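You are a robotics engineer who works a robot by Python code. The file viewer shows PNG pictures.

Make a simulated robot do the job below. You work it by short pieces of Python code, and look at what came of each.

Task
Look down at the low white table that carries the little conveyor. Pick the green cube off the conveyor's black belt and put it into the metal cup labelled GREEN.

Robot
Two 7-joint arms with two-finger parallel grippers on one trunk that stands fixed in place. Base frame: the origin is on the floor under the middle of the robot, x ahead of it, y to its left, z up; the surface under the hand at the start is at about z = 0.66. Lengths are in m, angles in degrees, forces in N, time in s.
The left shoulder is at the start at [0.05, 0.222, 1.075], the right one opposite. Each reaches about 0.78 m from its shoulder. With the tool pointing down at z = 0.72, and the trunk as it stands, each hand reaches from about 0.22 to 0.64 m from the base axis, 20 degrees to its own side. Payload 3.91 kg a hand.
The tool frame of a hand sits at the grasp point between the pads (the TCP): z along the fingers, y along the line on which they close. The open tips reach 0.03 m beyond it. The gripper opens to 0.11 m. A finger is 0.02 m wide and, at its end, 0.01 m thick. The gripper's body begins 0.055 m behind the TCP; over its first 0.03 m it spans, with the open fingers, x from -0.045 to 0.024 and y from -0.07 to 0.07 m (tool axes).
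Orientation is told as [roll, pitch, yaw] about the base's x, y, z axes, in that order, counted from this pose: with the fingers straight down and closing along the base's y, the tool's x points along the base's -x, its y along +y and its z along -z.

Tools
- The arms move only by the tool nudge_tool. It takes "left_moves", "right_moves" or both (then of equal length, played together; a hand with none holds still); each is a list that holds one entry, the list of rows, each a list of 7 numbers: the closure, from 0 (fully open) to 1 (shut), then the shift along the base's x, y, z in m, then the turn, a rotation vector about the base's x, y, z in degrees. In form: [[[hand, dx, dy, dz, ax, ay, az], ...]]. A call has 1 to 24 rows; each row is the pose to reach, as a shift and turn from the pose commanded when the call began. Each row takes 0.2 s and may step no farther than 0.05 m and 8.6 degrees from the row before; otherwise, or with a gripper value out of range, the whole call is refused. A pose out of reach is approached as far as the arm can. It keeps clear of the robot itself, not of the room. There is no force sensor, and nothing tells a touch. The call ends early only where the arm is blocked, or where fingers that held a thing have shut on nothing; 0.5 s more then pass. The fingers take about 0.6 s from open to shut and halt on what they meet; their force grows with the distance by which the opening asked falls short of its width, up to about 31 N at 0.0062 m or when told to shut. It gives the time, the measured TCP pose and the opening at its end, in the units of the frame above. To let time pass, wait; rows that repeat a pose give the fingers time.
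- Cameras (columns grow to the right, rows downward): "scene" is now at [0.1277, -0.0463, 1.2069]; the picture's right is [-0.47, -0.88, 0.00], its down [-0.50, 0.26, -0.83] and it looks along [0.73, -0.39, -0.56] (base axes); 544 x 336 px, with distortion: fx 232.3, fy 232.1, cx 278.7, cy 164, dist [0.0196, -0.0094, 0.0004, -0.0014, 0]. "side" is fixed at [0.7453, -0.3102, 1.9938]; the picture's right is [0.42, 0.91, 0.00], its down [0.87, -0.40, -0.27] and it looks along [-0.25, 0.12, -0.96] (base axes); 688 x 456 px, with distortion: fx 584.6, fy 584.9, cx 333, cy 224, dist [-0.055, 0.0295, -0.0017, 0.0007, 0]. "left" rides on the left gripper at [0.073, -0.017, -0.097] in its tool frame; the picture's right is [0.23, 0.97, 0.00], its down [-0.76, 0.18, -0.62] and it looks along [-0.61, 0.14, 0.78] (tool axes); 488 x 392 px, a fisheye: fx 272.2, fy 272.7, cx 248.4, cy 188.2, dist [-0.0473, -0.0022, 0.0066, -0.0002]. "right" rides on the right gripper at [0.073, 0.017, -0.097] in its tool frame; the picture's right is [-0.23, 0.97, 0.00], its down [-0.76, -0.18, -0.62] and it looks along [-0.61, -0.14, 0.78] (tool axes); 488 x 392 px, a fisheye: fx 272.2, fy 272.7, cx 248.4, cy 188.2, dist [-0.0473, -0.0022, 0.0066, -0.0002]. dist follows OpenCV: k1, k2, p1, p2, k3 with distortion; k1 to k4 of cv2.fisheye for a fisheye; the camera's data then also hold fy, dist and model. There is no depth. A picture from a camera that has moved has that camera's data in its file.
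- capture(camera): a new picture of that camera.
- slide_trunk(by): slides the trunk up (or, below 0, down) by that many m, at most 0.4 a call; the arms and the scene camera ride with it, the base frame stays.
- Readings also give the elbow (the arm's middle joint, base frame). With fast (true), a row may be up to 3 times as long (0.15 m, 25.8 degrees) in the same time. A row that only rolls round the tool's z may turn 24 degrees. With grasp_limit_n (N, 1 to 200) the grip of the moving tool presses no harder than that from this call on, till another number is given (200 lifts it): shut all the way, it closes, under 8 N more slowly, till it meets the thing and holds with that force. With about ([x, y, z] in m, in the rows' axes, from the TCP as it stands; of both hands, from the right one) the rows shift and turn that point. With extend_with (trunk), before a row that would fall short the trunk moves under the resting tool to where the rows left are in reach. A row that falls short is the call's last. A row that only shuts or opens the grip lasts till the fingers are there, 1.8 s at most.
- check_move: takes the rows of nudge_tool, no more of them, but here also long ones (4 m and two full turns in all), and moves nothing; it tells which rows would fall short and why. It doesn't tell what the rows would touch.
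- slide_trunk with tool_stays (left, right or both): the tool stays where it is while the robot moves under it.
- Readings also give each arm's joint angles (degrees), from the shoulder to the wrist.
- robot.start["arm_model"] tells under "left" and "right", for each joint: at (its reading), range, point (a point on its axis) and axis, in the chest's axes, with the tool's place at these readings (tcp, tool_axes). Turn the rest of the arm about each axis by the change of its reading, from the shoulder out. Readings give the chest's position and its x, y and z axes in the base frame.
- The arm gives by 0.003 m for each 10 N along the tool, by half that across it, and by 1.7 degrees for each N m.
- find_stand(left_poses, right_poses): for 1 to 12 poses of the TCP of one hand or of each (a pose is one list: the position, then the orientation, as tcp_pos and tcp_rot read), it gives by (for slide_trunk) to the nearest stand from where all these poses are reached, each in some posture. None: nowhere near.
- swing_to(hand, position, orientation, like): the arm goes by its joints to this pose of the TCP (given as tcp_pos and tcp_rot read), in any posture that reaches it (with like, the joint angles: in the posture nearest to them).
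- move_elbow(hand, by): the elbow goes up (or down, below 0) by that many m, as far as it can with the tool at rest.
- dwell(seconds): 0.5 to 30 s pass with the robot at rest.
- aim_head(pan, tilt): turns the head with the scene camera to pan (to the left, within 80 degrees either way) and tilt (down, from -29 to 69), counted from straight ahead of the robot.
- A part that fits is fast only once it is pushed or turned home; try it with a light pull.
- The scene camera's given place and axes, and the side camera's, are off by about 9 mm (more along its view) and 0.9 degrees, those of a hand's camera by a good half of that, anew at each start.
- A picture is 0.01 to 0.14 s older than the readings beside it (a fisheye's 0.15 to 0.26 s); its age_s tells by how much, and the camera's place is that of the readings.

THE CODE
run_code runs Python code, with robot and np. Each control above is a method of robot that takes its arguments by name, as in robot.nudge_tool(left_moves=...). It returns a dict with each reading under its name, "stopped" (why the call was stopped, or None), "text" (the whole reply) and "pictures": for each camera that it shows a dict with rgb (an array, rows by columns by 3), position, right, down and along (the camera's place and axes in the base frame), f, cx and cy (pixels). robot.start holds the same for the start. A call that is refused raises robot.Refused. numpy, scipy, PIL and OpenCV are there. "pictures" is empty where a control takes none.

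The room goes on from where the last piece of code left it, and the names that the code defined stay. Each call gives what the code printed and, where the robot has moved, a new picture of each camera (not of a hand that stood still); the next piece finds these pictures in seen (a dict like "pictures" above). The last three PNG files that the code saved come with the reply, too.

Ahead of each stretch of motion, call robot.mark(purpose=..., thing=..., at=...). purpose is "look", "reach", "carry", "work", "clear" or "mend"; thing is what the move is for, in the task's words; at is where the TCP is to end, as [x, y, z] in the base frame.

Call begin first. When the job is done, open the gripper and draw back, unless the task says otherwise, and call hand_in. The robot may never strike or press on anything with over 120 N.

Request:
begin()

```text
The code runs in /workdir/runs/start0.
clock: 0.0
left_tcp_pos: [0.3415, -0.0078, 1.0852]
left_tcp_rot: [0.0, 0.0, 0.0]
left_grip_width: 0.1099
left_joint angles: [111.5, 12.4, -75.2, 96.1, -66.1, 105.9, -90.1]
left_elbow: [0.321, 0.2684, 1.1883]
right_tcp_pos: [0.4119, -0.3792, 0.9927]
right_tcp_rot: [0.1, 0.0, 0.1]
right_grip_width: 0.1102
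right_joint angles: [78.2, 68.2, -54.2, 99.8, -90.2, 115.2, -149.8]
right_elbow: [0.1731, -0.4935, 1.0587]
trunk travel left (down, up): [-0.317, 0.165]
chest position: [0.0002, -0.0006, 1.076]
chest axes: [[1.0, -0.0002, 0.0], [0.0002, 1.0, 0.0], [0.0, 0.0, 1.0]]
head pan, tilt: [-27.8, 34.1]
at 0 s; pictures: scene, right, left, side
```

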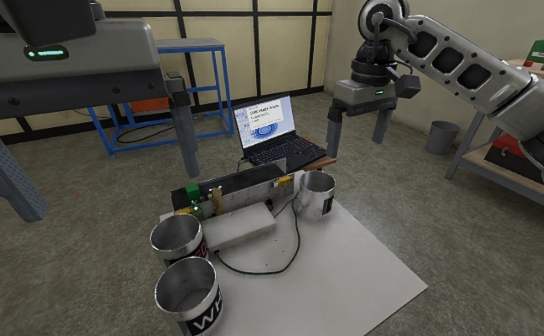

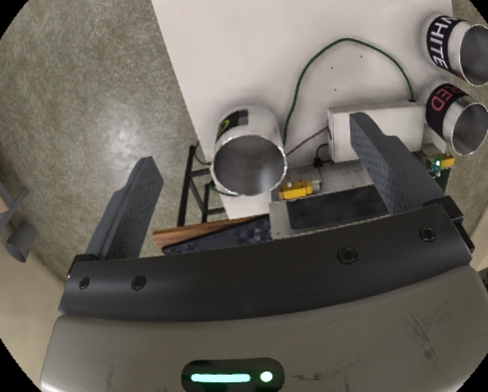

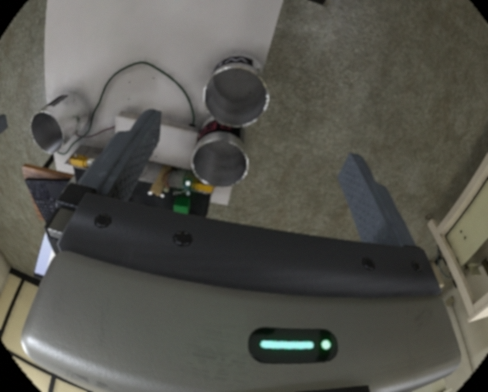

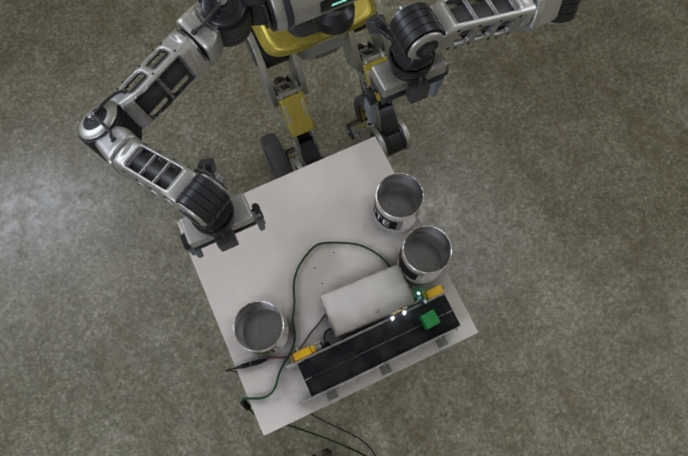

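```python
from PIL import Image
import cv2
S=robot.start
print({k:v for k,v in S.items() if k not in('pictures','text')})
P=S['pictures']
for k,p in P.items():
    print(k,{a:b for a,b in p.items() if a!='rgb'})
def crop(p,x0,y0,x1,y1,s,name):
    im=Image.fromarray(p['rgb']).crop((x0,y0,x1,y1)).resize(((x1-x0)*s,(y1-y0)*s),Image.BICUBIC); im.save(name)
crop(P['scene'],140,140,360,336,5,'a.png')
crop(P['side'],220,160,500,440,4,'b.png')
crop(P['right'],190,0,488,260,4,'c.png')
```

```text
{'stopped': None, 'clock': 0.0, 'left_tcp_pos': [0.3415, -0.0078, 1.0852], 'left_tcp_rot': [0.0, 0.0, 0.0], 'left_grip_width': 0.1099, 'left_joint angles': [111.5, 12.4, -75.2, 96.1, -66.1, 105.9, -90.1], 'left_elbow': [0.321, 0.2684, 1.1883], 'right_tcp_pos': [0.4119, -0.3792, 0.9927], 'right_tcp_rot': [0.1, 0.0, 0.1], 'right_grip_width': 0.1102, 'right_joint angles': [78.2, 68.2, -54.2, 99.8, -90.2, 115.2, -149.8], 'right_elbow': [0.1731, -0.4935, 1.0587], 'trunk travel left (down, up)': [-0.317, 0.165], 'chest position': [0.0002, -0.0006, 1.076], 'chest axes': [[1.0, -0.0002, 0.0], [0.0002, 1.0, 0.0], [0.0, 0.0, 1.0]], 'head pan, tilt': [-27.8, 34.1], 'arm_model': {'left': {'at': [111.5, 12.43, -75.19, 96.1, -66.11, 105.9, -90.12], 'range': [[-66.0, 170.0], [-23.0, 147.0], [-147.0, 147.0], [2.0, 144.0], [-164.0, 164.0], [-115.0, 115.0], [-172.0, 172.0]], 'point': [[0.05, 0.1578, 0.0], [0.05, 0.2222, 0.0], [0.1311, 0.2415, 0.032], [0.3224, 0.2674, 0.1128], [0.3409, 0.1811, 0.1459], [0.3415, -0.0073, 0.1996], [0.3415, -0.0073, 0.1446]], 'axis': [[0.0, -1.0, 0.0], [-0.3665, 0.0, 0.9304], [-0.9086, -0.2152, -0.3579], [0.4055, -0.2497, -0.8793], [-0.0027, 0.9616, -0.2743], [1.0, 0.0028, -0.0002], [0.0002, 0.0003, 1.0]], 'slides': [False, False, False, False, False, False, False], 'tcp':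 [0.3414, -0.0073, 0.0096], 'tool_axes': [[-1.0, -0.0007, 0.0002], [-0.0007, 1.0, -0.0003], [-0.0002, -0.0003, -1.0]]}, 'right': {'at': [78.16, 68.2, -54.18, 99.83, -90.25, 115.16, -149.79], 'range': [[-66.0, 170.0], [-23.0, 147.0], [-147.0, 147.0], [2.0, 144.0], [-164.0, 164.0], [-115.0, 115.0], [-172.0, 172.0]], 'point': [[0.05, -0.1578, 0.0], [0.05, -0.2222, 0.0], [0.0825, -0.3051, -0.0068], [0.1753, -0.4925, -0.0143], [0.2575, -0.4678, 0.0248], [0.4107, -0.3787, 0.108], [0.4107, -0.3787, 0.053]], 'axis': [[0.0, -1.0, 0.0], [-0.2053, 0.0, -0.9787], [0.3635, -0.9285, -0.0762], [-0.3654, -0.2174, 0.9051], [0.7823, 0.4552, 0.4251], [-0.5029, 0.8644, -0.0002], [0.0001, -0.0002, -1.0]], 'slides': [False, False, False, False, False, False, False], 'tcp': [0.4107, -0.3787, -0.082], 'tool_axes': [[-1.0, 0.0003, -0.0001], [0.0003, 1.0, -0.0002], [0.0001, -0.0002, -1.0]]}}}
scene {'position': array([ 0.1277, -0.0463,  1.2069]), 'right': array([-0.466 , -0.8848,  0.    ]), 'down': array([-0.4955,  0.261 , -0.8285]), 'along': array([ 0.733 , -0.3861, -0.56  ]), 'f': 232.3, 'cx': 278.7, 'cy': 164.0, 'fy': 232.1, 'dist': array([ 0.0196, -0.0094,  0.0004, -0.0014,  0.    ]), 'model': 'radial', 'age_s': 0.018}
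right {'position': array([ 0.3388, -0.3613,  1.0915]), 'right': array([ 0.2276,  0.9737, -0.0014]), 'down': array([ 0.7631, -0.1775,  0.6215]), 'along': array([ 0.605 , -0.1426, -0.7834]), 'f': 272.2, 'cx': 248.4, 'cy': 188.2, 'fy': 272.7, 'dist': array([-0.0473, -0.0022,  0.0066, -0.0002]), 'model': 'fisheye', 'age_s': 0.229}
left {'position': array([ 0.2695, -0.0246,  1.1841]), 'right': array([-2.295e-01,  9.732e-01, -3.000e-04]), 'down': array([0.7605, 0.1795, 0.624 ]), 'along': array([ 0.6073,  0.1431, -0.7814]), 'f': 272.2, 'cx': 248.4, 'cy': 188.2, 'fy': 272.7, 'dist': array([-0.0473, -0.0022,  0.0066, -0.0002]), 'model': 'fisheye', 'age_s': 0.182}
side {'position': array([ 0.7453, -0.3102,  1.9938]), 'right': array([0.4198, 0.9076, 0.    ]), 'down': array([ 0.8729, -0.4037, -0.2741]), 'along': array([-0.2488,  0.1151, -0.9617]), 'f': 584.6, 'cx': 333.0, 'cy': 224.0, 'fy': 584.9, 'dist': array([-0.055 ,  0.0295, -0.0017,  0.0007,  0.    ]), 'model': 'radial', 'age_s': 0.042}
at 0 s; pictures: a.png, b.png, c.png
```

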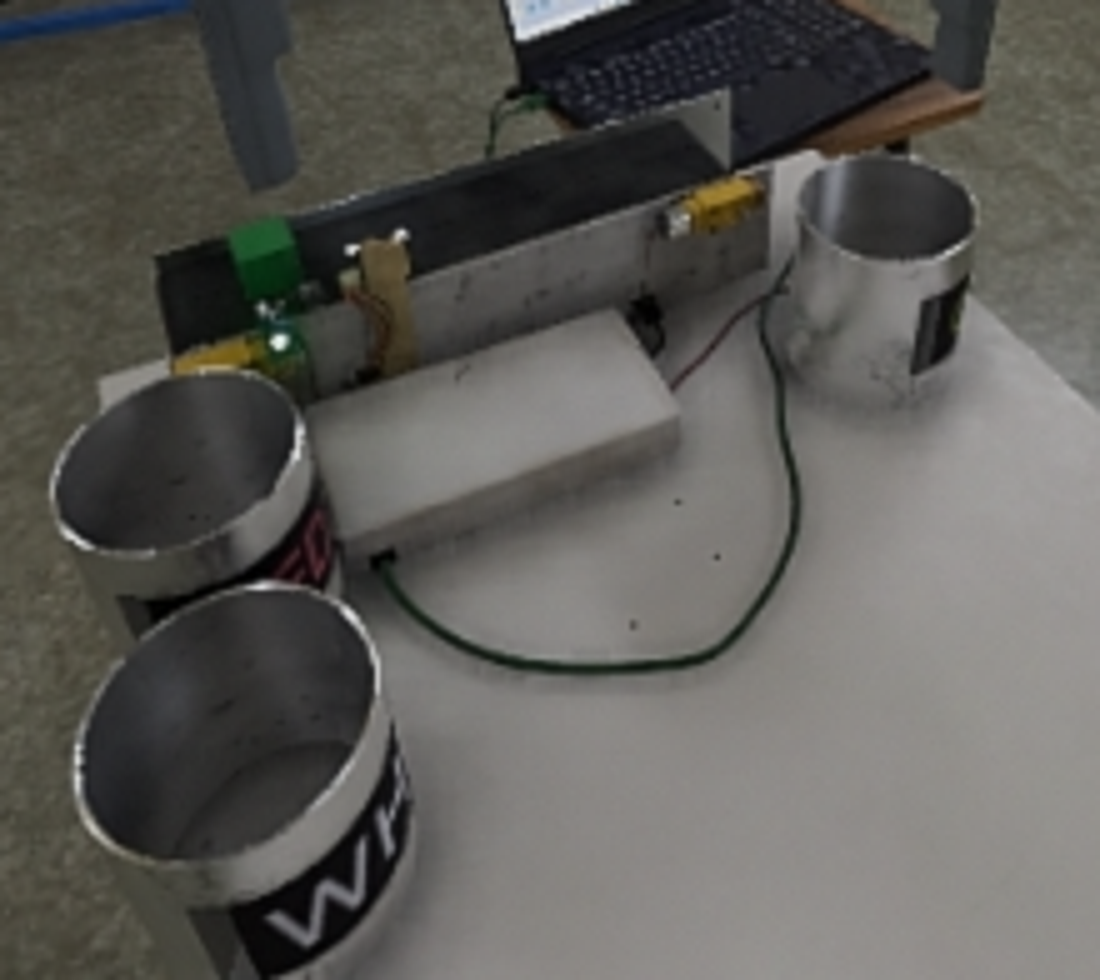

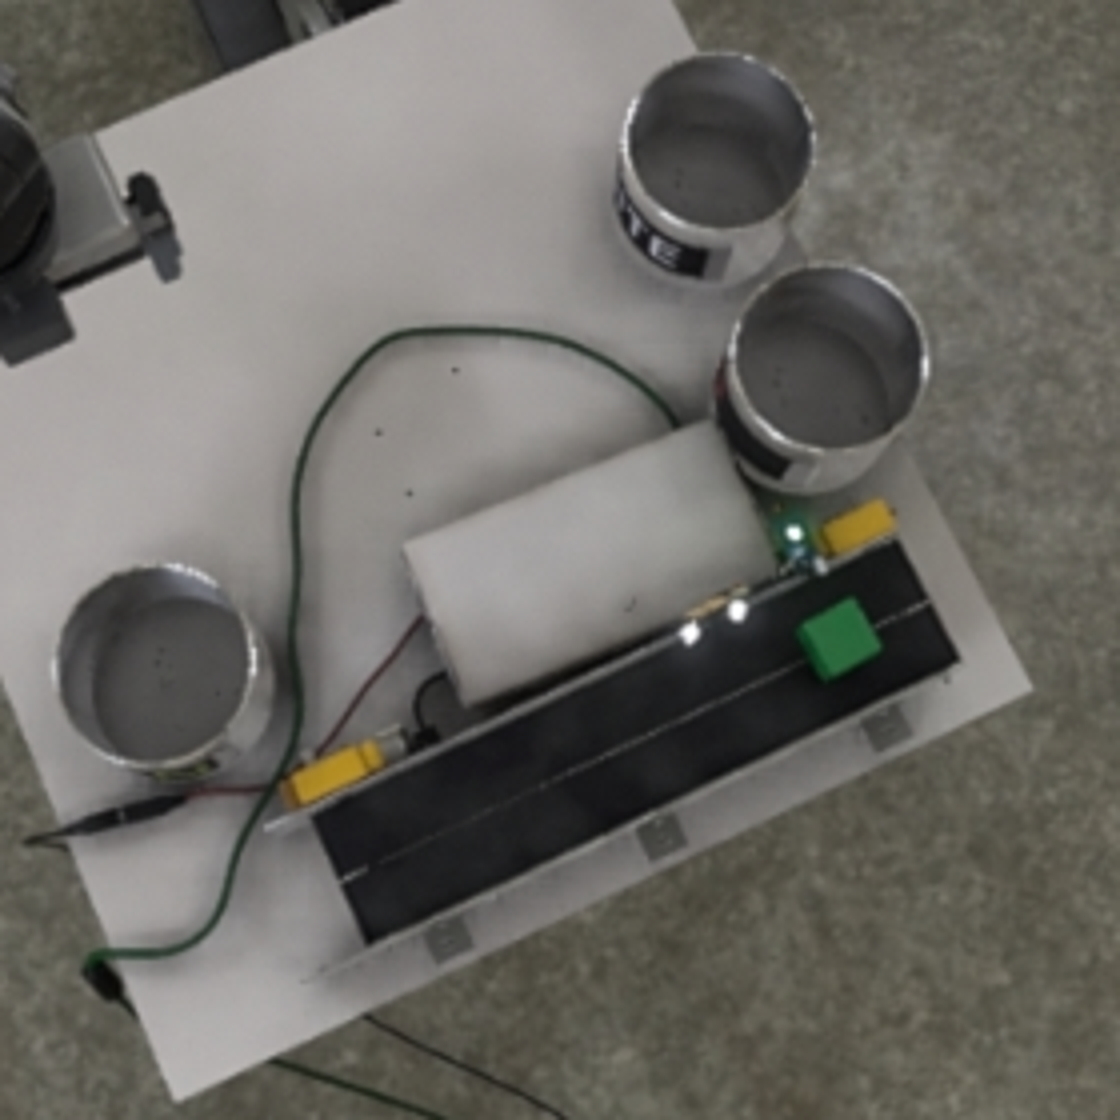

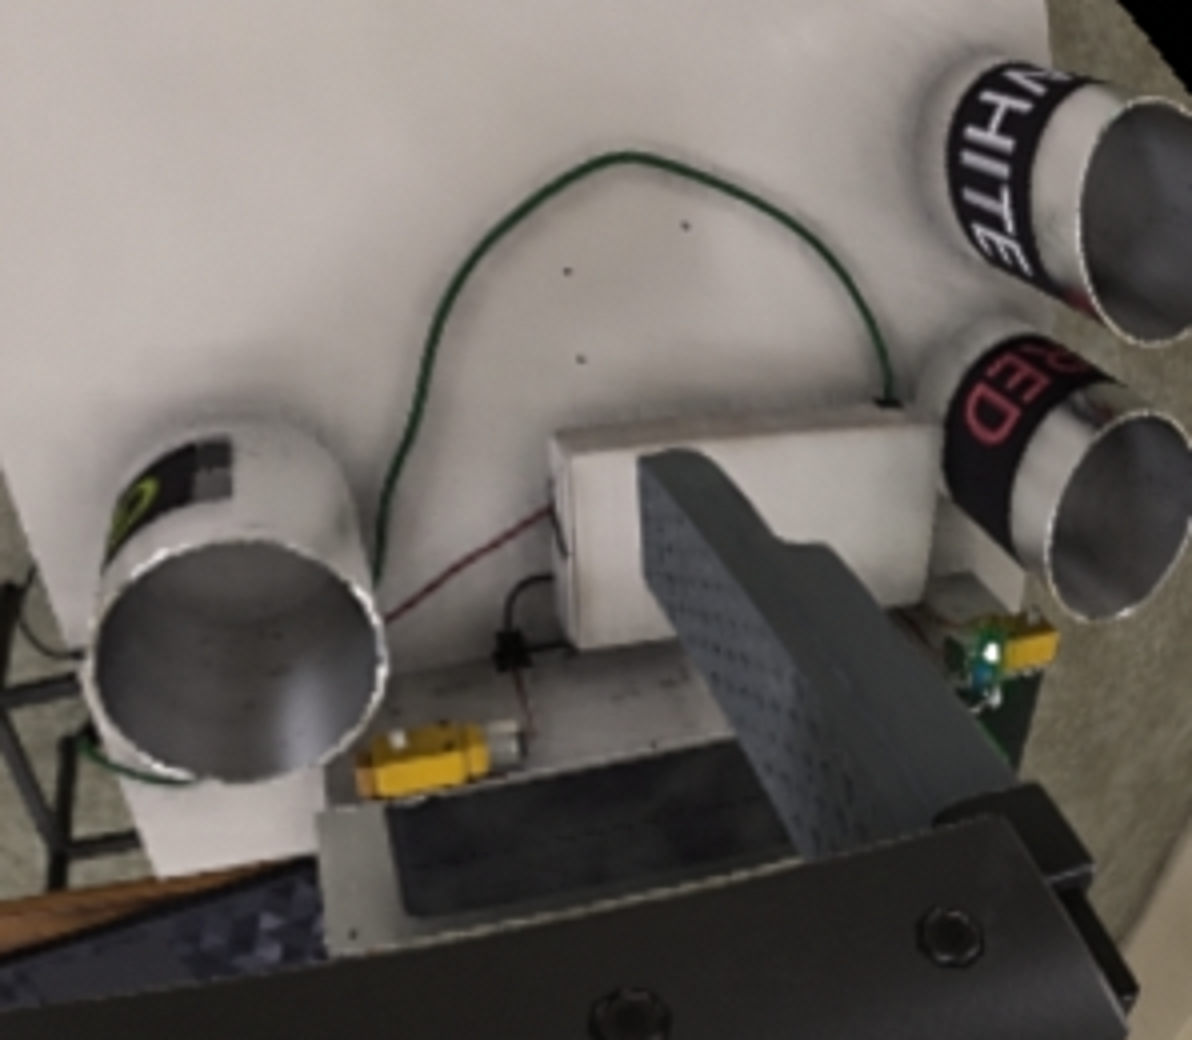

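```python
def Kmat(p): return np.array([[p['f'],0,p['cx']],[0,p.get('fy',p['f']),p['cy']],[0,0,1.]])
def Rmat(p): return np.stack([p['right'],p['down'],p['along']],1)
def ray(p,u,v):
    pt=np.array([[[u,v]]],float)
    if p['model']=='fisheye': n=cv2.fisheye.undistortPoints(pt,Kmat(p),np.array(p['dist'],float))
    else: n=cv2.undistortPoints(pt,Kmat(p),np.array(p['dist'],float))
    d=Rmat(p)@np.array([n[0,0,0],n[0,0,1],1]); return np.array(p['position']),d/np.linalg.norm(d)
def proj(p,X):
    X=np.atleast_2d(np.array(X,float)); c=(X-p['position'])@Rmat(p)
    if p['model']=='fisheye': uv,_=cv2.fisheye.projectPoints(c.reshape(-1,1,3),np.zeros(3),np.zeros(3),Kmat(p),np.array(p['dist'],float))
    else: uv,_=cv2.projectPoints(c.reshape(-1,1,3),np.zeros(3),np.zeros(3),Kmat(p),np.array(p['dist'],float))
    return uv.reshape(-1,2)
def onz(p,u,v,z):
    o,d=ray(p,u,v); return o+d*(z-o[2])/d[2]
def tri(rs):
    A=np.zeros((3,3));b=np.zeros(3)
    for o,d in rs:
        M=np.eye(3)-np.outer(d,d);A+=M;b+=M@o
    X=np.linalg.solve(A,b)
    return X.round(4),[round(float(np.linalg.norm(np.cross(X-o,d))),4) for o,d in rs]
def c2p(x,y,x0,y0,s): return (x+.5)/s-.5+x0,(y+.5)/s-.5+y0
sc=lambda x,y: ray(P['scene'],*c2p(x,y,140,140,5))
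sd=lambda x,y: ray(P['side'],*c2p(x,y,220,160,4))
rt=lambda x,y: ray(P['right'],*c2p(x,y,190,0,4))
print('cube top',tri([sc(262,238),sd(843,636)]))
print('green cup rim',tri([sc(887,208),sd(156,668),rt(237,660)]))
print('red cup rim',tri([sc(180,465),sd(828,358)]))
print('white cup rim',tri([sc(228,722),sd(720,142)]))
print('dots',tri([sc(678,502),sd(409,493),rt(581,359)]),tri([sc(717,556),sd(378,433),rt(567,271)]),tri([sc(633,625),sd(455,370),rt(685,226)]))
print('led',tri([sc(280,342),sd(793,532),rt(991,651)]))
print('led2',tri([sc(401,236),sd(690,634)]),tri([sc(352,249),sd(738,610)]))
crop(P['scene'],165,170,245,230,12,'a.png')
crop(P['side'],380,275,480,355,10,'b.png')
crop(P['left'],130,140,250,230,8,'c.png')
```

```text
cube top (array([ 0.7007, -0.0671,  0.7774]), [0.0001, 0.0001])
green cup rim (array([ 0.5601, -0.4053,  0.7641]), [0.0068, 0.0086, 0.0105])
red cup rim (array([ 0.5637, -0.0026,  0.765 ]), [0.0005, 0.0005])
white cup rim (array([ 4.282e-01, -6.000e-04,  7.619e-01]), [0.0003, 0.0003])
dots (array([ 0.5126, -0.2387,  0.6431]), [0.0064, 0.0068, 0.0094]) (array([ 0.4712, -0.2408,  0.643 ]), [0.0062, 0.0077, 0.0096]) (array([ 0.456 , -0.1828,  0.6415]), [0.0063, 0.0067, 0.0093])
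led (array([ 0.6383, -0.0607,  0.7426]), [0.0076, 0.0018, 0.0081])
led2 (array([ 0.6662, -0.1383,  0.7765]), [0.0002, 0.0002]) (array([ 0.6657, -0.1103,  0.7782]), [0.0002, 0.0002])
at 0 s; pictures: a.png, b.png, c.png
```

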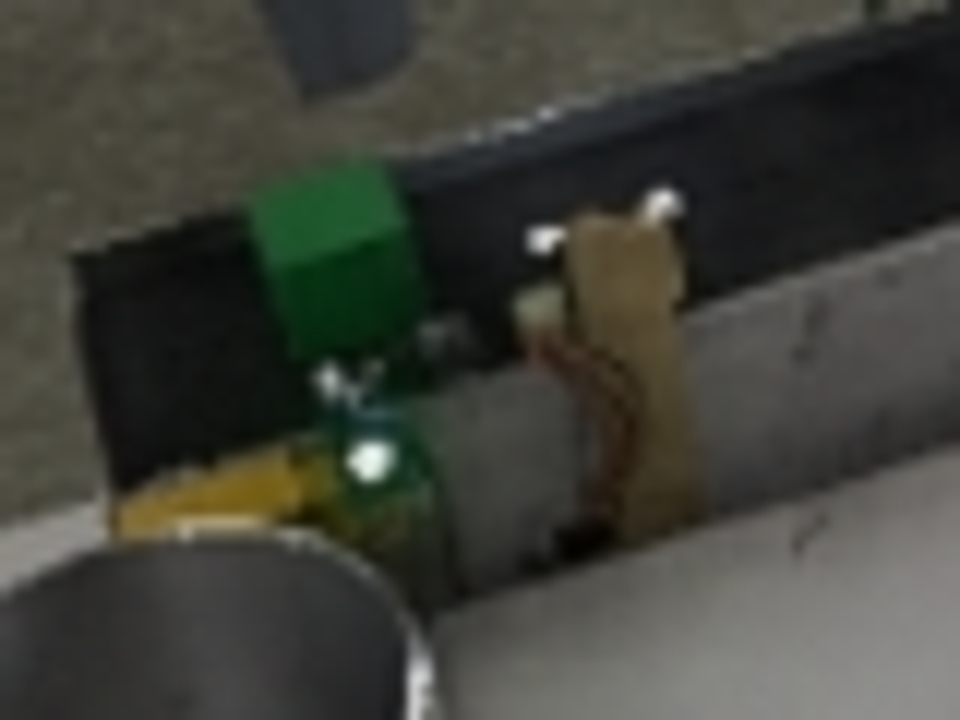

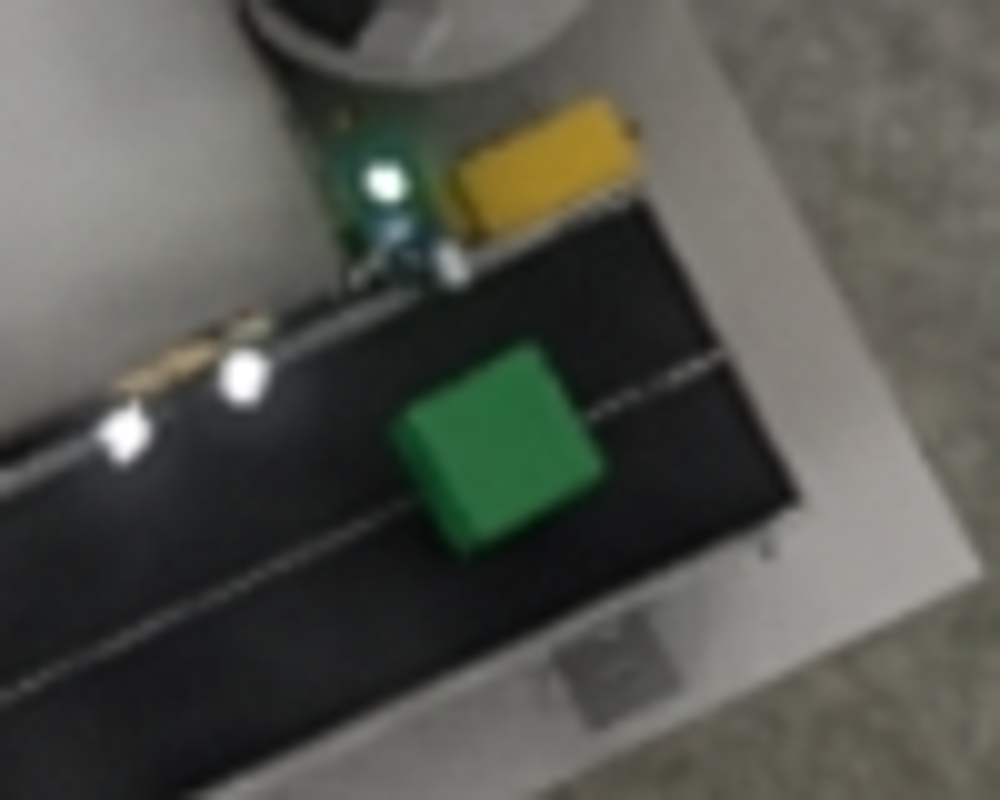

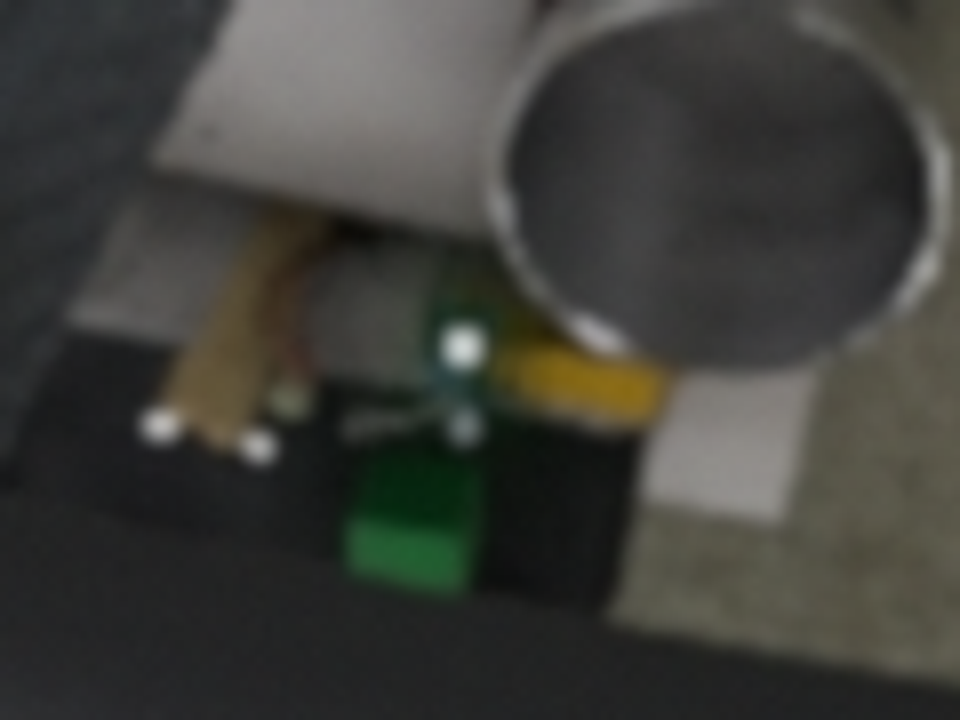

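```python
from scipy.spatial.transform import Rotation as Rot
def greenmask(p):
    a=p['rgb'].astype(int); return (a[...,1]>a[...,0]+35)&(a[...,1]>a[...,2]+25)
for i in range(2):
    r=robot.capture(camera='side'); p=r['pictures']['side']
    m=greenmask(p); m[:305]=0; m[:,:410]=0
    print(r.get('clock'),np.argwhere(m).mean(0))
m=greenmask(P['side']); m[:305]=0; m[:,:410]=0; print(np.argwhere(m).mean(0))
for th in (0,15,20,25,30,35,40):
    t=np.radians(th); z=np.array([np.sin(t),0,-np.cos(t)])
    pos=np.array([0.70,-0.067,0.764])-0.018*z
    r=robot.find_stand(right_poses=[list(pos)+[0,-th,0],[0.56,-0.405,0.80,0,0,0]])
    print(th,r['text'])
crop(P['scene'],225,85,345,180,8,'a.png')
```

```text
None [319.20661157 429.48760331]
None [319.13389121 429.42259414]
[319.19917012 429.42738589]
0 by: None
15 by: None
20 by: None
25 by: None
30 by: None
35 by: -0.1
40 by: -0.1
at 0 s; pictures: scene, side, a.png
```

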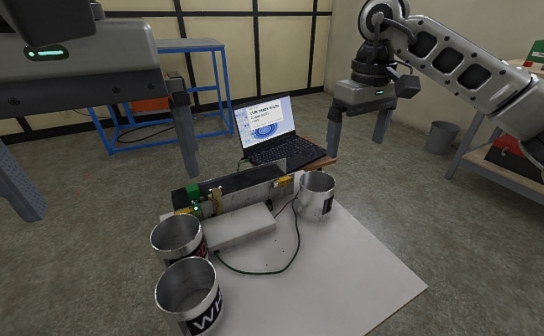

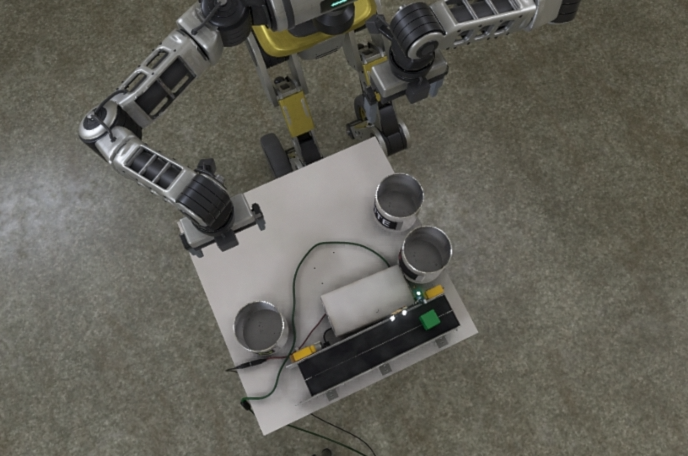

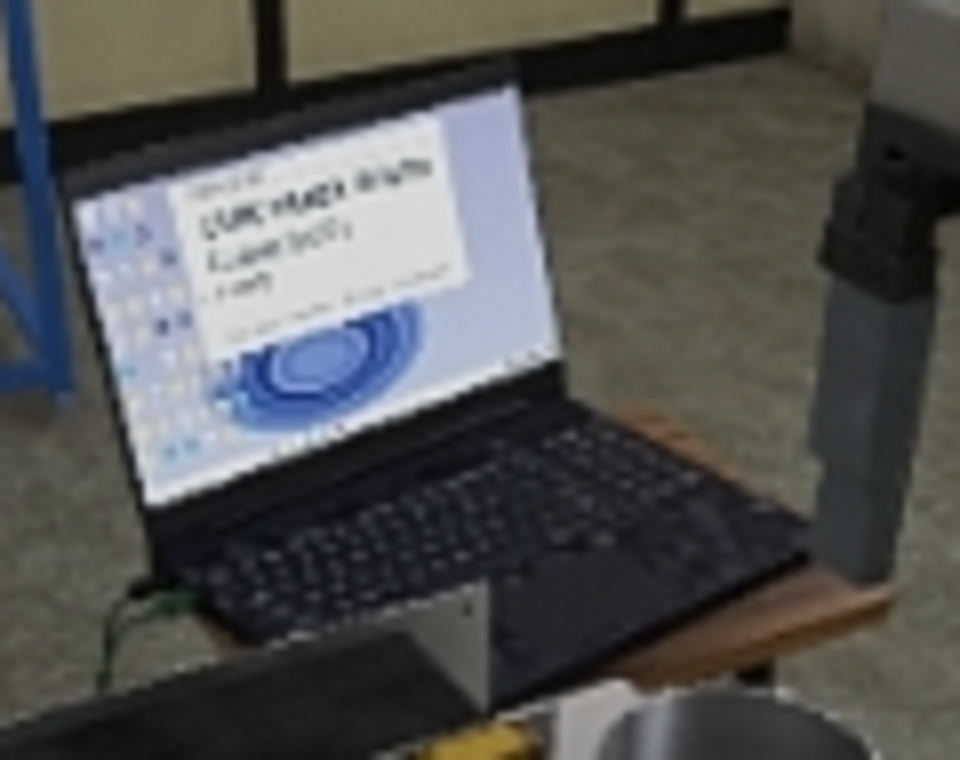

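```python
from scipy.optimize import least_squares
A=lambda x,y:c2p(x,y,140,140,5); B=lambda x,y:c2p(x,y,220,160,4); C=lambda x,y:c2p(x,y,190,0,4)
A2=lambda x,y:c2p(x,y,165,170,12); B2=lambda x,y:c2p(x,y,380,275,10); L2=lambda x,y:c2p(x,y,130,140,8)
obs={
 'd1':{'scene':A(678,502),'side':B(409,493),'right':C(581,359)},
 'd2':{'scene':A(717,556),'side':B(378,433),'right':C(567,271)},
 'd3':{'scene':A(633,625),'side':B(455,370),'right':C(685,226)},
 'led':{'scene':A2(370,460),'side':B2(385,182),'right':C(991,651),'left':L2(463,346)},
 'ledA':{'scene':A2(662,204),'side':B2(125,435),'left':L2(160,426)},
 'ledB':{'scene':A2(545,240),'side':B2(243,377),'left':L2(257,446)},
 'cubeNL':{'scene':A2(275,268),'side':B2(533,340),'left':L2(468,535)},
 'cubeNR':{'scene':A2(410,226),'side':B2(405,410),'left':L2(348,515)},
 'cubeFL':{'scene':A2(245,200),'side':B2(608,468),'left':L2(466,597)},
 'cubeFR':{'scene':A2(372,155),'side':B2(478,540)},
 'boxNR':{'scene':A(680,412),'side':B(405,545),'right':C(563,452)},
 'boxFR':{'scene':A(617,309),'side':B(467,706),'right':C(582,648)},
 'tabFL':{'scene':A(98,381),'side':B(1033,688),'left':L2(783,524)},
 'beltFL':{'scene':A2(72,258),'side':B2(800,502)},
 'tabNR':{'scene':(428,286)},
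}
del obs['tabNR']
def adj(p,d):
    q=dict(p); R=Rot.from_rotvec(d[3:]).as_matrix()
    q['position']=p['position']+Rmat(p)@d[:3]
    M=Rmat(p)@R; q['right'],q['down'],q['along']=M.T; return q
cams=['scene','side','right','left']; names=list(obs)
X0=np.array([tri([ray(P[c],*uv) for c,uv in obs[n].items()])[0] for n in names])
sig={'scene':[.005,.005,.008]+[np.radians(.55)]*3,'side':[.005,.005,.008]+[np.radians(.55)]*3,'right':[.003,.003,.004]+[np.radians(.3)]*3,'left':[.003,.003,.004]+[np.radians(.3)]*3}
def res(x):
    D=x[:24].reshape(4,6);X=x[24:].reshape(-1,3);r=[]
    Q={c:adj(P[c],D[i]) for i,c in enumerate(cams)}
    for i,c in enumerate(cams): r+=list(D[i]/sig[c])
    for n,Xi in zip(names,X):
        for c,uv in obs[n].items(): r+=list((proj(Q[c],Xi)[0]-uv)/0.5)
    return np.array(r)
s=least_squares(res,np.r_[np.zeros(24),X0.ravel()],loss='soft_l1',x_scale=0.01)
D=s.x[:24].reshape(4,6);X=s.x[24:].reshape(-1,3)
print(s.cost); print(np.c_[D[:,:3]*1000,np.degrees(D[:,3:])].round(2))
for n,x in zip(names,X): print(n,x.round(4))
Q={c:adj(P[c],D[i]) for i,c in enumerate(cams)}
print('green',tri([ray(Q['scene'],*A(887,208)),ray(Q['side'],*B(156,668)),ray(Q['right'],*C(237,660))]))
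print('red',tri([ray(Q['scene'],*A(180,465)),ray(Q['side'],*B(828,358))]))
zt=X[:3,2].mean()
for uv in [(376,137),(263,435),(478,332)]: print(onz(Q['side'],*uv,zt))
print(onz(Q['scene'],428,286,zt))
```

```text
16.21403337961646
[[ 4.43  8.99  9.72 -0.28  0.48  0.08]
 [-0.96 -0.88 -1.14  0.22 -0.64 -0.17]
 [ 0.79  0.48  0.29  0.01  0.    0.11]
 [ 0.44  1.44 -1.39 -0.05  0.02 -0.08]]
d1 [ 0.5036 -0.2443  0.6463]
d2 [ 0.4627 -0.2461  0.6462]
d3 [ 0.4474 -0.1891  0.6468]
led [ 0.6272 -0.0696  0.7459]
ledA [ 0.6544 -0.1468  0.7687]
ledB [ 0.6538 -0.1192  0.7696]
cubeNL [ 0.6721 -0.0611  0.7694]
cubeNR [ 0.6737 -0.0926  0.7689]
cubeFL [ 0.702  -0.0592  0.7654]
cubeFR [ 0.7045 -0.0903  0.7693]
boxNR [ 0.5345 -0.2624  0.676 ]
boxFR [ 0.632  -0.2651  0.6801]
tabFL [0.7553 0.0331 0.6485]
beltFL [ 0.7253 -0.021   0.7492]
green (array([ 0.5528, -0.41  ,  0.7607]), [0.0009, 0.0012, 0.0003])
red (array([ 0.5509, -0.0125,  0.7609]), [0.0003, 0.0003])
[0.22212458 0.03101703 0.64643711]
[ 0.75851374 -0.50079596  0.64643711]
[0.75602917 0.03342089 0.64643711]
[ 0.21918457 -0.50272014  0.64643711]
at 0 s; pictures: none, as the robot has not moved
```

```python
cube=np.array([0.688,-0.076,0.754])
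def Rb(rpy): return Rot.from_euler('xyz',rpy,degrees=True)
T0=np.diag([-1.,1,-1])
def axes(rpy): return Rb(rpy).as_matrix()@T0
for th in (22,25,28,30,32,35,40,45):
    z=axes([0,-th,3.5])[:,2]
    pos=cube-0.019*z
    r=robot.find_stand(right_poses=[list(pos)+[0,-th,3.5],list(pos-0.08*z)+[0,-th,3.5],[0.553,-0.41,0.79,0,-10,0]])
    d=pos-np.array(S['right_tcp_pos']); rv=(Rb([0,-th,3.5])*Rb(S['right_tcp_rot']).inv()).as_rotvec(degrees=True)
    c=robot.check_move(right_moves=[[[0.4]+list(d)+list(rv)]])
    print(th,pos.round(3),r['text'],'|',c['text'])
```

```text
22 [ 0.681 -0.076  0.772] by: None | right hand would fall short: row 1 (row 1: the arm is stretched; short by 0.004 m and 0.0 degrees; the last pose is in reach with the trunk moved by -0.05 m; with extend_with the robot looks for a place from which the rows are in reach)
25 [ 0.68  -0.076  0.771] by: None | every row is in reach
28 [ 0.679 -0.077  0.771] by: None | every row is in reach
30 [ 0.679 -0.077  0.77 ] by: -0.1 | every row is in reach
32 [ 0.678 -0.077  0.77 ] by: -0.1 | every row is in reach
35 [ 0.677 -0.077  0.77 ] by: -0.1 | every row is in reach
40 [ 0.676 -0.077  0.769] by: -0.1 | every row is in reach
45 [ 0.675 -0.077  0.767] by: -0.1 | every row is in reach
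at 0 s; pictures: scene, side
```

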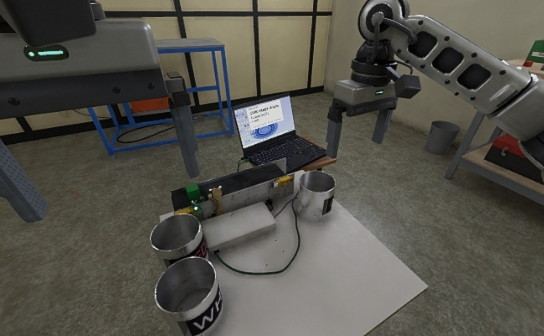

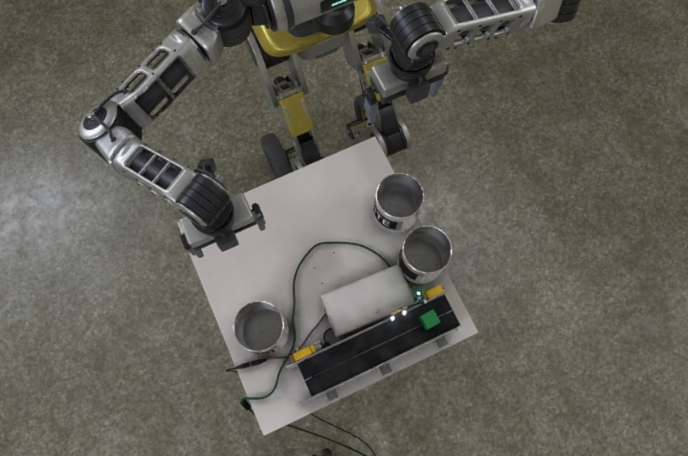

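```python
cur={'p':np.array(S['right_tcp_pos']),'R':Rb(S['right_tcp_rot']),'g':0.0}
def line(p1,rpy,g,n):
    rv=(Rb(rpy)*cur['R'].inv()).as_rotvec(degrees=True); d=np.array(p1)-cur['p']; rows=[]
    for i in range(1,n+1):
        t=i/n; s=t*t*(3-2*t)
        rows.append([float(cur['g']+(g-cur['g'])*s)]+list(map(float,d*s))+list(map(float,rv*s)))
    return rows
def go(rows,**k):
    r=robot.nudge_tool(right_moves=[rows],**k)
    cur['p']=cur['p']+np.array(rows[-1][1:4]); cur['R']=Rot.from_rotvec(rows[-1][4:],degrees=True)*cur['R']; cur['g']=rows[-1][0]
    print(r['text']); return r
rpy=[0,-30,3.5]; zt_=axes(rpy)[:,2]
grasp=cube-0.021*zt_
pre=grasp+np.array([-0.028,-0.002,0.065])
rows=line(pre,rpy,0.5,14)
c=robot.check_move(right_moves=[rows]); print(pre,c['text'])
if 'every row' in c['text']:
    robot.mark(purpose='look',thing='low white table with the conveyor',at=list(cur['p']))
    r0=robot.aim_head(pan=-20,tilt=44)
    P1=r0['pictures'].get('scene') or robot.capture(camera='scene')['pictures']['scene']
    robot.mark(purpose='reach',thing='green cube',at=list(map(float,grasp)))
    r1=go(rows)
```

```text
[ 0.64951958 -0.07864101  0.83718653] every row is in reach
clock: 4.4
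left_tcp_pos: [0.3415, -0.0078, 1.0853]
left_tcp_rot: [0.0, 0.0, 0.0]
left_grip_width: 0.1099
left_joint angles: [111.6, 12.4, -75.1, 95.9, -66.0, 106.0, -90.2]
left_elbow: [0.321, 0.2684, 1.1883]
right_tcp_pos: [0.6482, -0.0783, 0.8391]
right_tcp_rot: [0.0, -29.8, 3.2]
right_grip_width: 0.055
right_joint angles: [75.2, 13.4, -76.6, 59.9, -128.0, 69.2, -134.9]
right_elbow: [0.338, -0.2739, 1.0028]
right joints allow a turn about the tool's z of: [320.0, -40.0]
trunk travel left (down, up): [-0.317, 0.165]
chest position: [0.0012, 0.0006, 1.0745]
chest axes: [[1.0, 0.0, 0.0], [0.0, 1.0, 0.0], [0.0, 0.0, 1.0]]
head pan, tilt: [-20.0, 43.9]
at 4 s; pictures: scene, right, side
```

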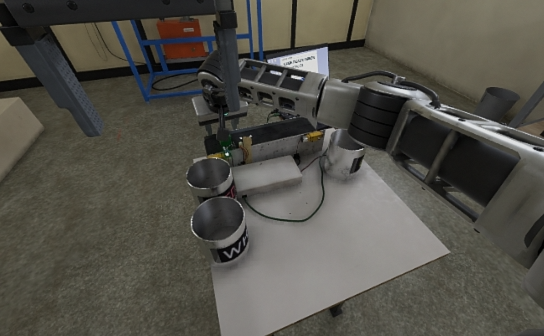

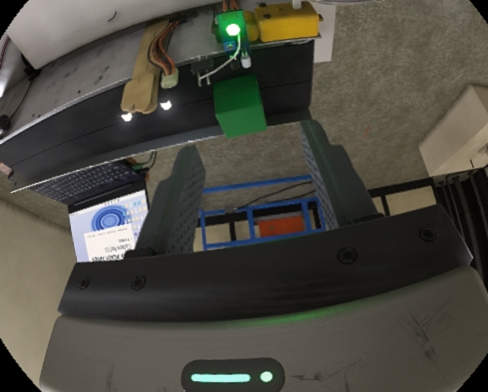

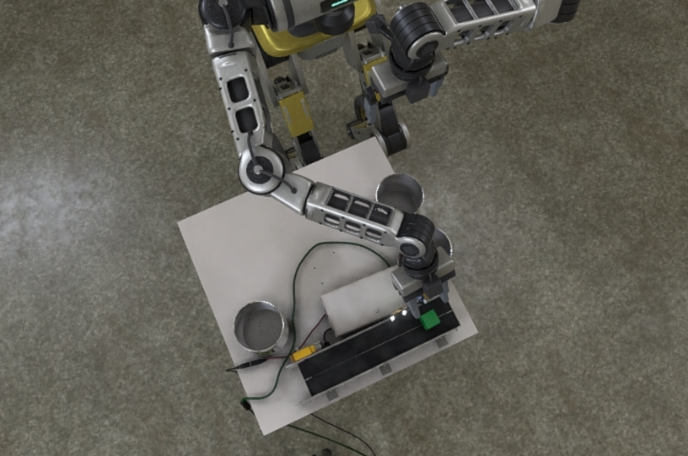

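```python
H=seen['right']; S2=dict(seen); print({a:b for a,b in H.items() if a!='rgb'})
crop(H,190,20,330,150,8,'a.png')
crop(H,100,0,400,270,4,'b.png')
Image.fromarray(H['rgb']).crop((60,180,160,270)).resize((800,720),Image.BICUBIC).rotate(180).save('c.png')
for n,x in zip(names,X): print(n,proj(H,x).round(1))
```

```text
{'position': array([ 0.537 , -0.0672,  0.887 ]), 'right': array([0.1425, 0.9836, 0.1105]), 'down': array([ 0.3623, -0.1558,  0.9189]), 'along': array([ 0.9211, -0.0909, -0.3787]), 'f': 272.2, 'cx': 248.4, 'cy': 188.2, 'fy': 272.7, 'dist': array([-0.0473, -0.0022,  0.0066, -0.0002]), 'model': 'fisheye', 'age_s': 0.242}
d1 [[  9.8 -51. ]]
d2 [[-10.7 -80.1]]
d3 [[  29.4 -134.5]]
led [[239.7  23.5]]
ledA [[134.8 106.2]]
ledB [[172.1  95.8]]
cubeNL [[267.2  95.4]]
cubeNR [[220.4 104.9]]
cubeFL [[272.5 116.8]]
cubeFR [[232.6 129.8]]
boxNR [[-3.8 -4.4]]
boxFR [[43.8 62.7]]
tabFL [[335.1  57.5]]
beltFL [[314.8 111.7]]
at 4 s; pictures: a.png, b.png, c.png
```

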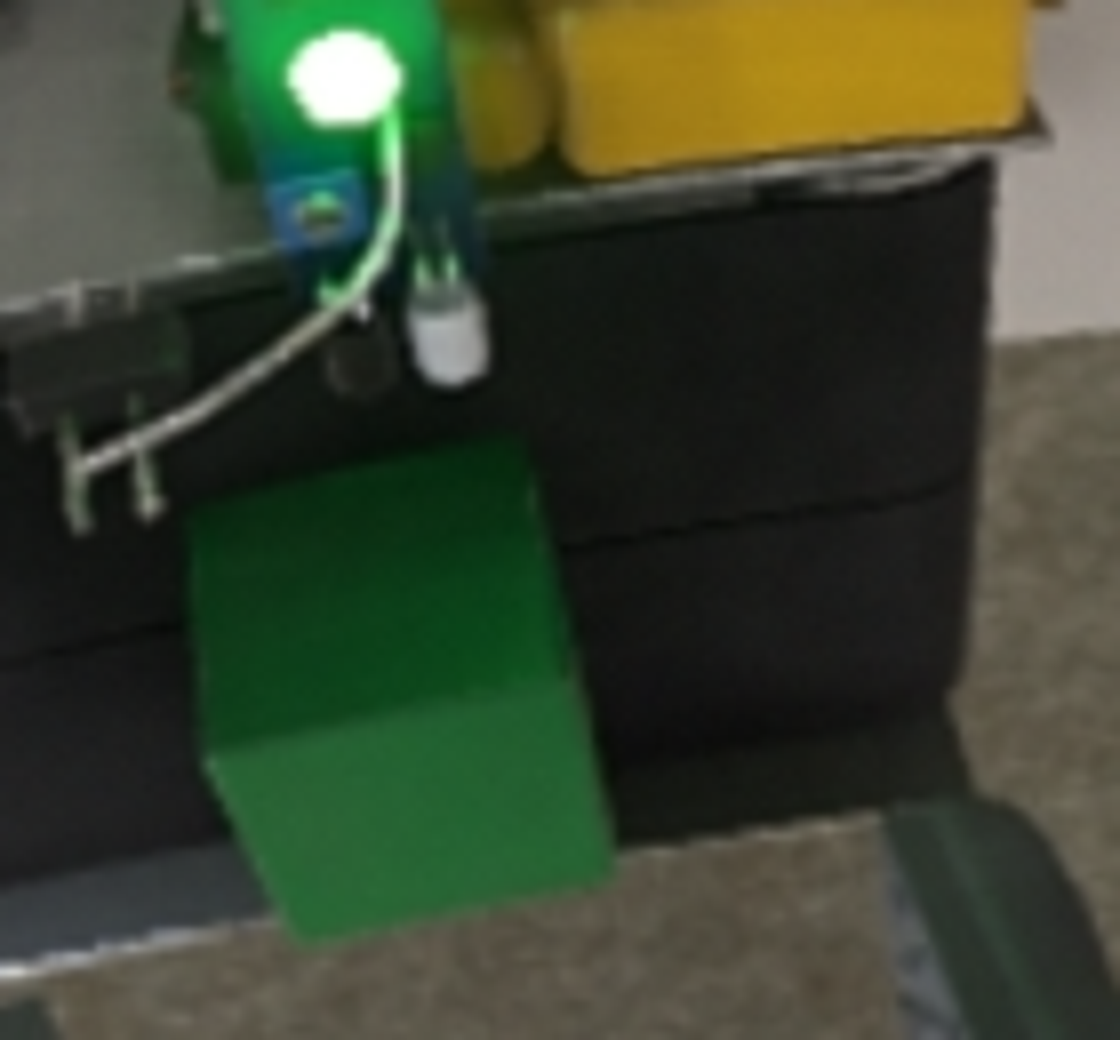

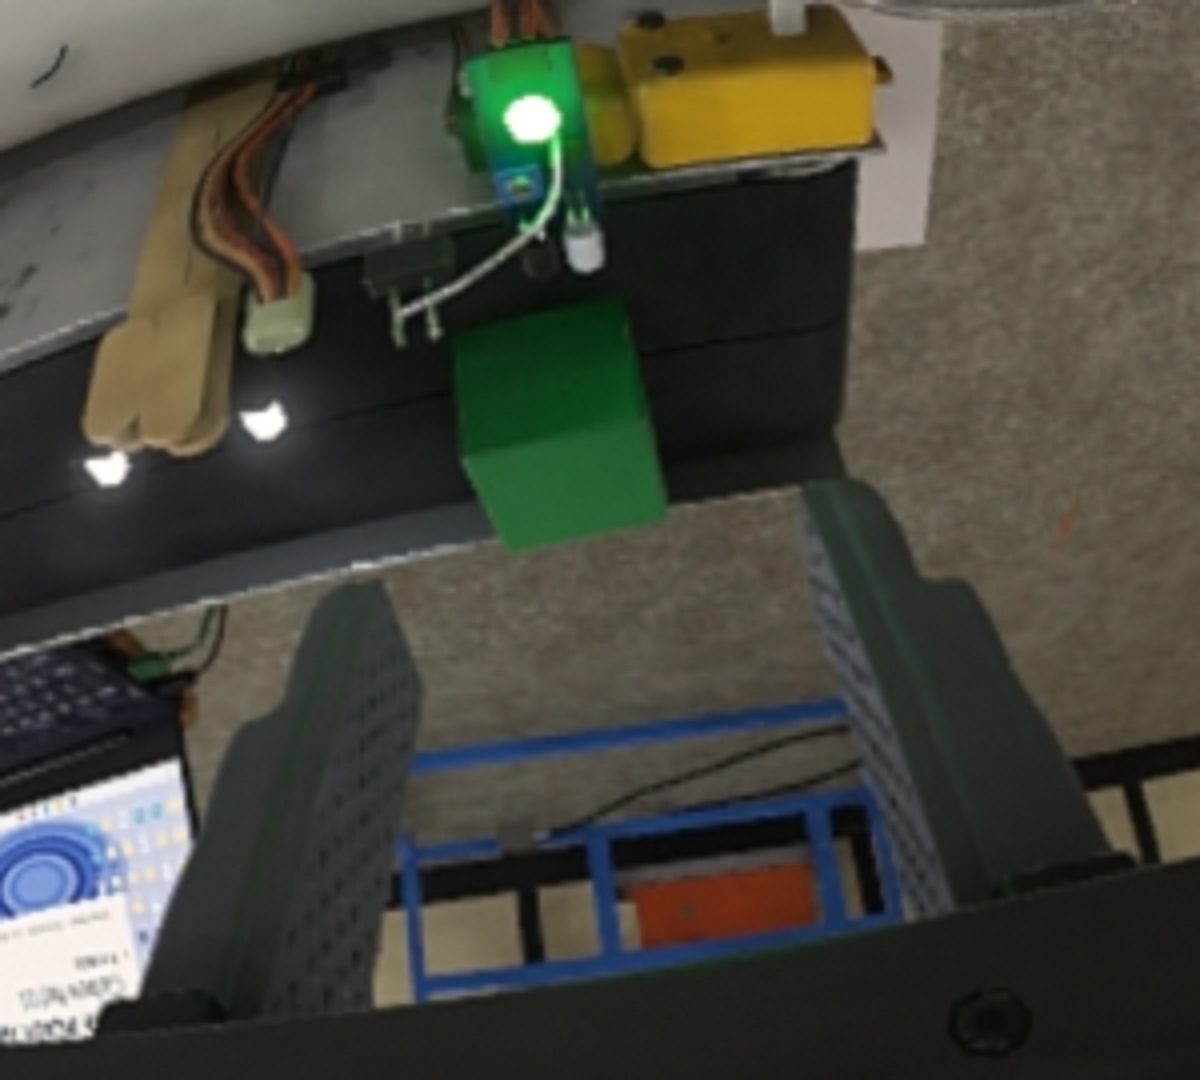

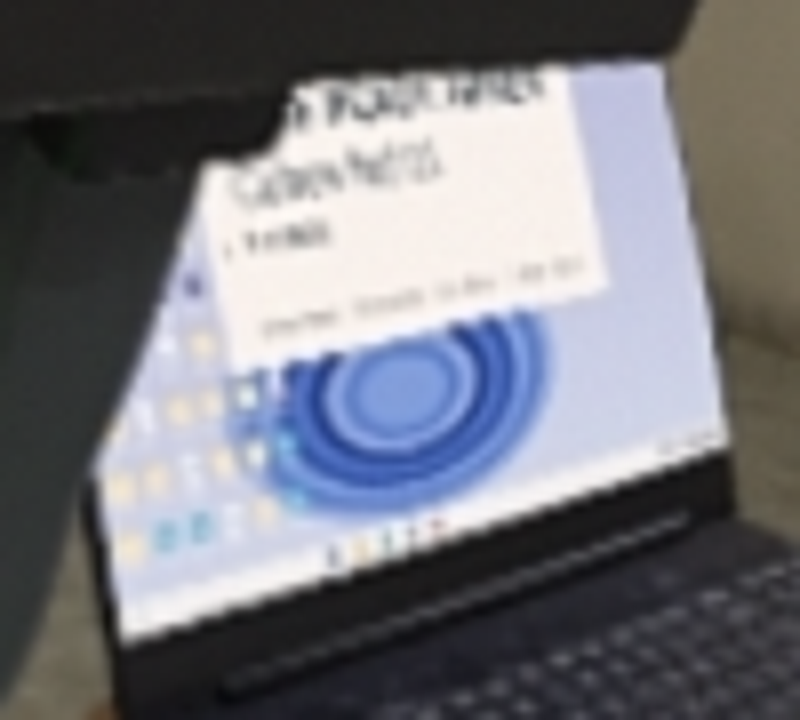

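```python
H8=lambda x,y:c2p(x,y,190,20,8); H4=lambda x,y:c2p(x,y,100,0,4)
PP=dict(P); PP['h']=H; mount={'scene':0,'side':1,'right':2,'left':3,'h':2}
obs['led']['h']=H8(345,78); obs['ledA']['h']=H4(107,468); obs['ledB']['h']=H4(264,421); obs['tabFL']['h']=H4(924,243)
obs['cubeNL']['h']=H8(578,672); obs['cubeNR']['h']=H8(207,757); obs['cubeFL']['h']=H8(614,880); obs['cubeFR']['h']=H8(298,946)
obs['cubeBL']={'h':H8(526,430)}; obs['cubeBR']={'h':H8(186,512)}
cc={'cubeNL':(-1,1,1),'cubeNR':(-1,-1,1),'cubeFL':(1,1,1),'cubeFR':(1,-1,1),'cubeBL':(-1,1,-1),'cubeBR':(-1,-1,-1)}
n2=[n for n in names if n not in cc]; X2=np.array([X[names.index(n)] for n in n2])
def res2(x,verbose=False):
    D=x[:24].reshape(4,6);cb=x[24:29];Xs=dict(zip(n2,x[29:].reshape(-1,3)));r=[]
    for n,v in cc.items(): Xs[n]=cb[:3]+Rot.from_euler('z',cb[3]).apply(np.array(v)*cb[4]/2)
    Q={c:adj(PP[c],D[i]) for c,i in mount.items()}
    for i,c in enumerate(cams): r+=list(D[i]/sig[c])
    for n,Xi in Xs.items():
        for c,uv in obs[n].items():
            e=proj(Q[c],Xi)[0]-uv; r+=list(e/0.5)
            if verbose and np.abs(e).max()>0.8: print(n,c,e.round(1))
    return np.array(r)
s2=least_squares(res2,np.r_[D.ravel(),cube,0.06,0.031,X2.ravel()],loss='soft_l1',f_scale=2,x_scale=0.01)
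res2(s2.x,True); D2=s2.x[:24].reshape(4,6); cb=s2.x[24:29]
print(s2.cost,np.c_[D2[:,:3]*1000,np.degrees(D2[:,3:])].round(2)); print('cube',cb[:3],np.degrees(cb[3]),cb[4])
print('sd',np.sqrt(np.diag(np.linalg.inv(s2.jac.T@s2.jac)))[24:29])
for n,x in zip(n2,s2.x[29:].reshape(-1,3)): print(n,x.round(4))
Q={c:adj(PP[c],D2[i]) for c,i in mount.items()}
print('green',tri([ray(Q['scene'],*A(887,208)),ray(Q['side'],*B(156,668)),ray(Q['right'],*C(237,660))]))
print('red',tri([ray(Q['scene'],*A(180,465)),ray(Q['side'],*B(828,358))]))
print('irled',tri([ray(Q['h'],*H8(450,350)),ray(Q['side'],*B2(453,268))]))
Rt=axes(r1['right_tcp_rot']);pt=np.array(r1['right_tcp_pos'])
for q in (H,Q['h']):
  for uv in [H4(383,580),H4(803,484),H4(424,690),H4(815,625)]:
    o,d=ray(q,*uv); o=Rt.T@(o-pt); d=Rt.T@d; print((o+d*(0.03-o[2])/d[2]).round(4))
```

```text
boxNR scene [0.3 1. ]
boxNR side [-1.   0.4]
boxNR right [0.9 0.3]
boxFR right [-0.9 -0. ]
cubeFL left [-0.7  2.4]
cubeBR h [ 0.6 -1.3]
36.575240032812864 [[ 2.88  5.    8.22 -0.24  0.74  0.31]
 [-1.04 -1.8   2.8   0.41 -0.63  0.31]
 [ 1.29  0.06 -2.67  0.05  0.19  0.61]
 [-0.62  3.14 -2.94 -0.18 -0.17 -0.04]]
cube [ 0.68418615 -0.07785242  0.76343529] 2.2123075652935866 0.0298344935667489
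sd [0.00320459 0.00245349 0.00271083 0.00950829 0.00033792]
d1 [ 0.4997 -0.2429  0.6578]
d2 [ 0.4594 -0.2445  0.6578]
d3 [ 0.4447 -0.1881  0.6582]
led [ 0.6234 -0.0712  0.755 ]
ledA [ 0.6499 -0.148   0.7783]
ledB [ 0.6502 -0.12    0.778 ]
boxNR [ 0.5304 -0.2613  0.6861]
boxFR [ 0.6264 -0.2642  0.69  ]
tabFL [0.7513 0.0291 0.658 ]
beltFL [ 0.7213 -0.0238  0.7585]
green (array([ 0.5473, -0.407 ,  0.7698]), [0.0011, 0.0009, 0.001])
red (array([ 0.5487, -0.0141,  0.7701]), [0.0001, 0.0001])
irled (array([ 0.6466, -0.0679,  0.7615]), [0.0001, 0.0001])
[ 0.0098 -0.0267  0.03  ]
[0.0112 0.0302 0.03  ]
[-0.0088 -0.0269  0.03  ]
[-0.0104  0.0291  0.03  ]
[ 0.0103 -0.0249  0.03  ]
[0.0111 0.0328 0.03  ]
[-0.0086 -0.0252  0.03  ]
[-0.0109  0.0316  0.03  ]
at 4 s; pictures: none, as the robot has not moved
```

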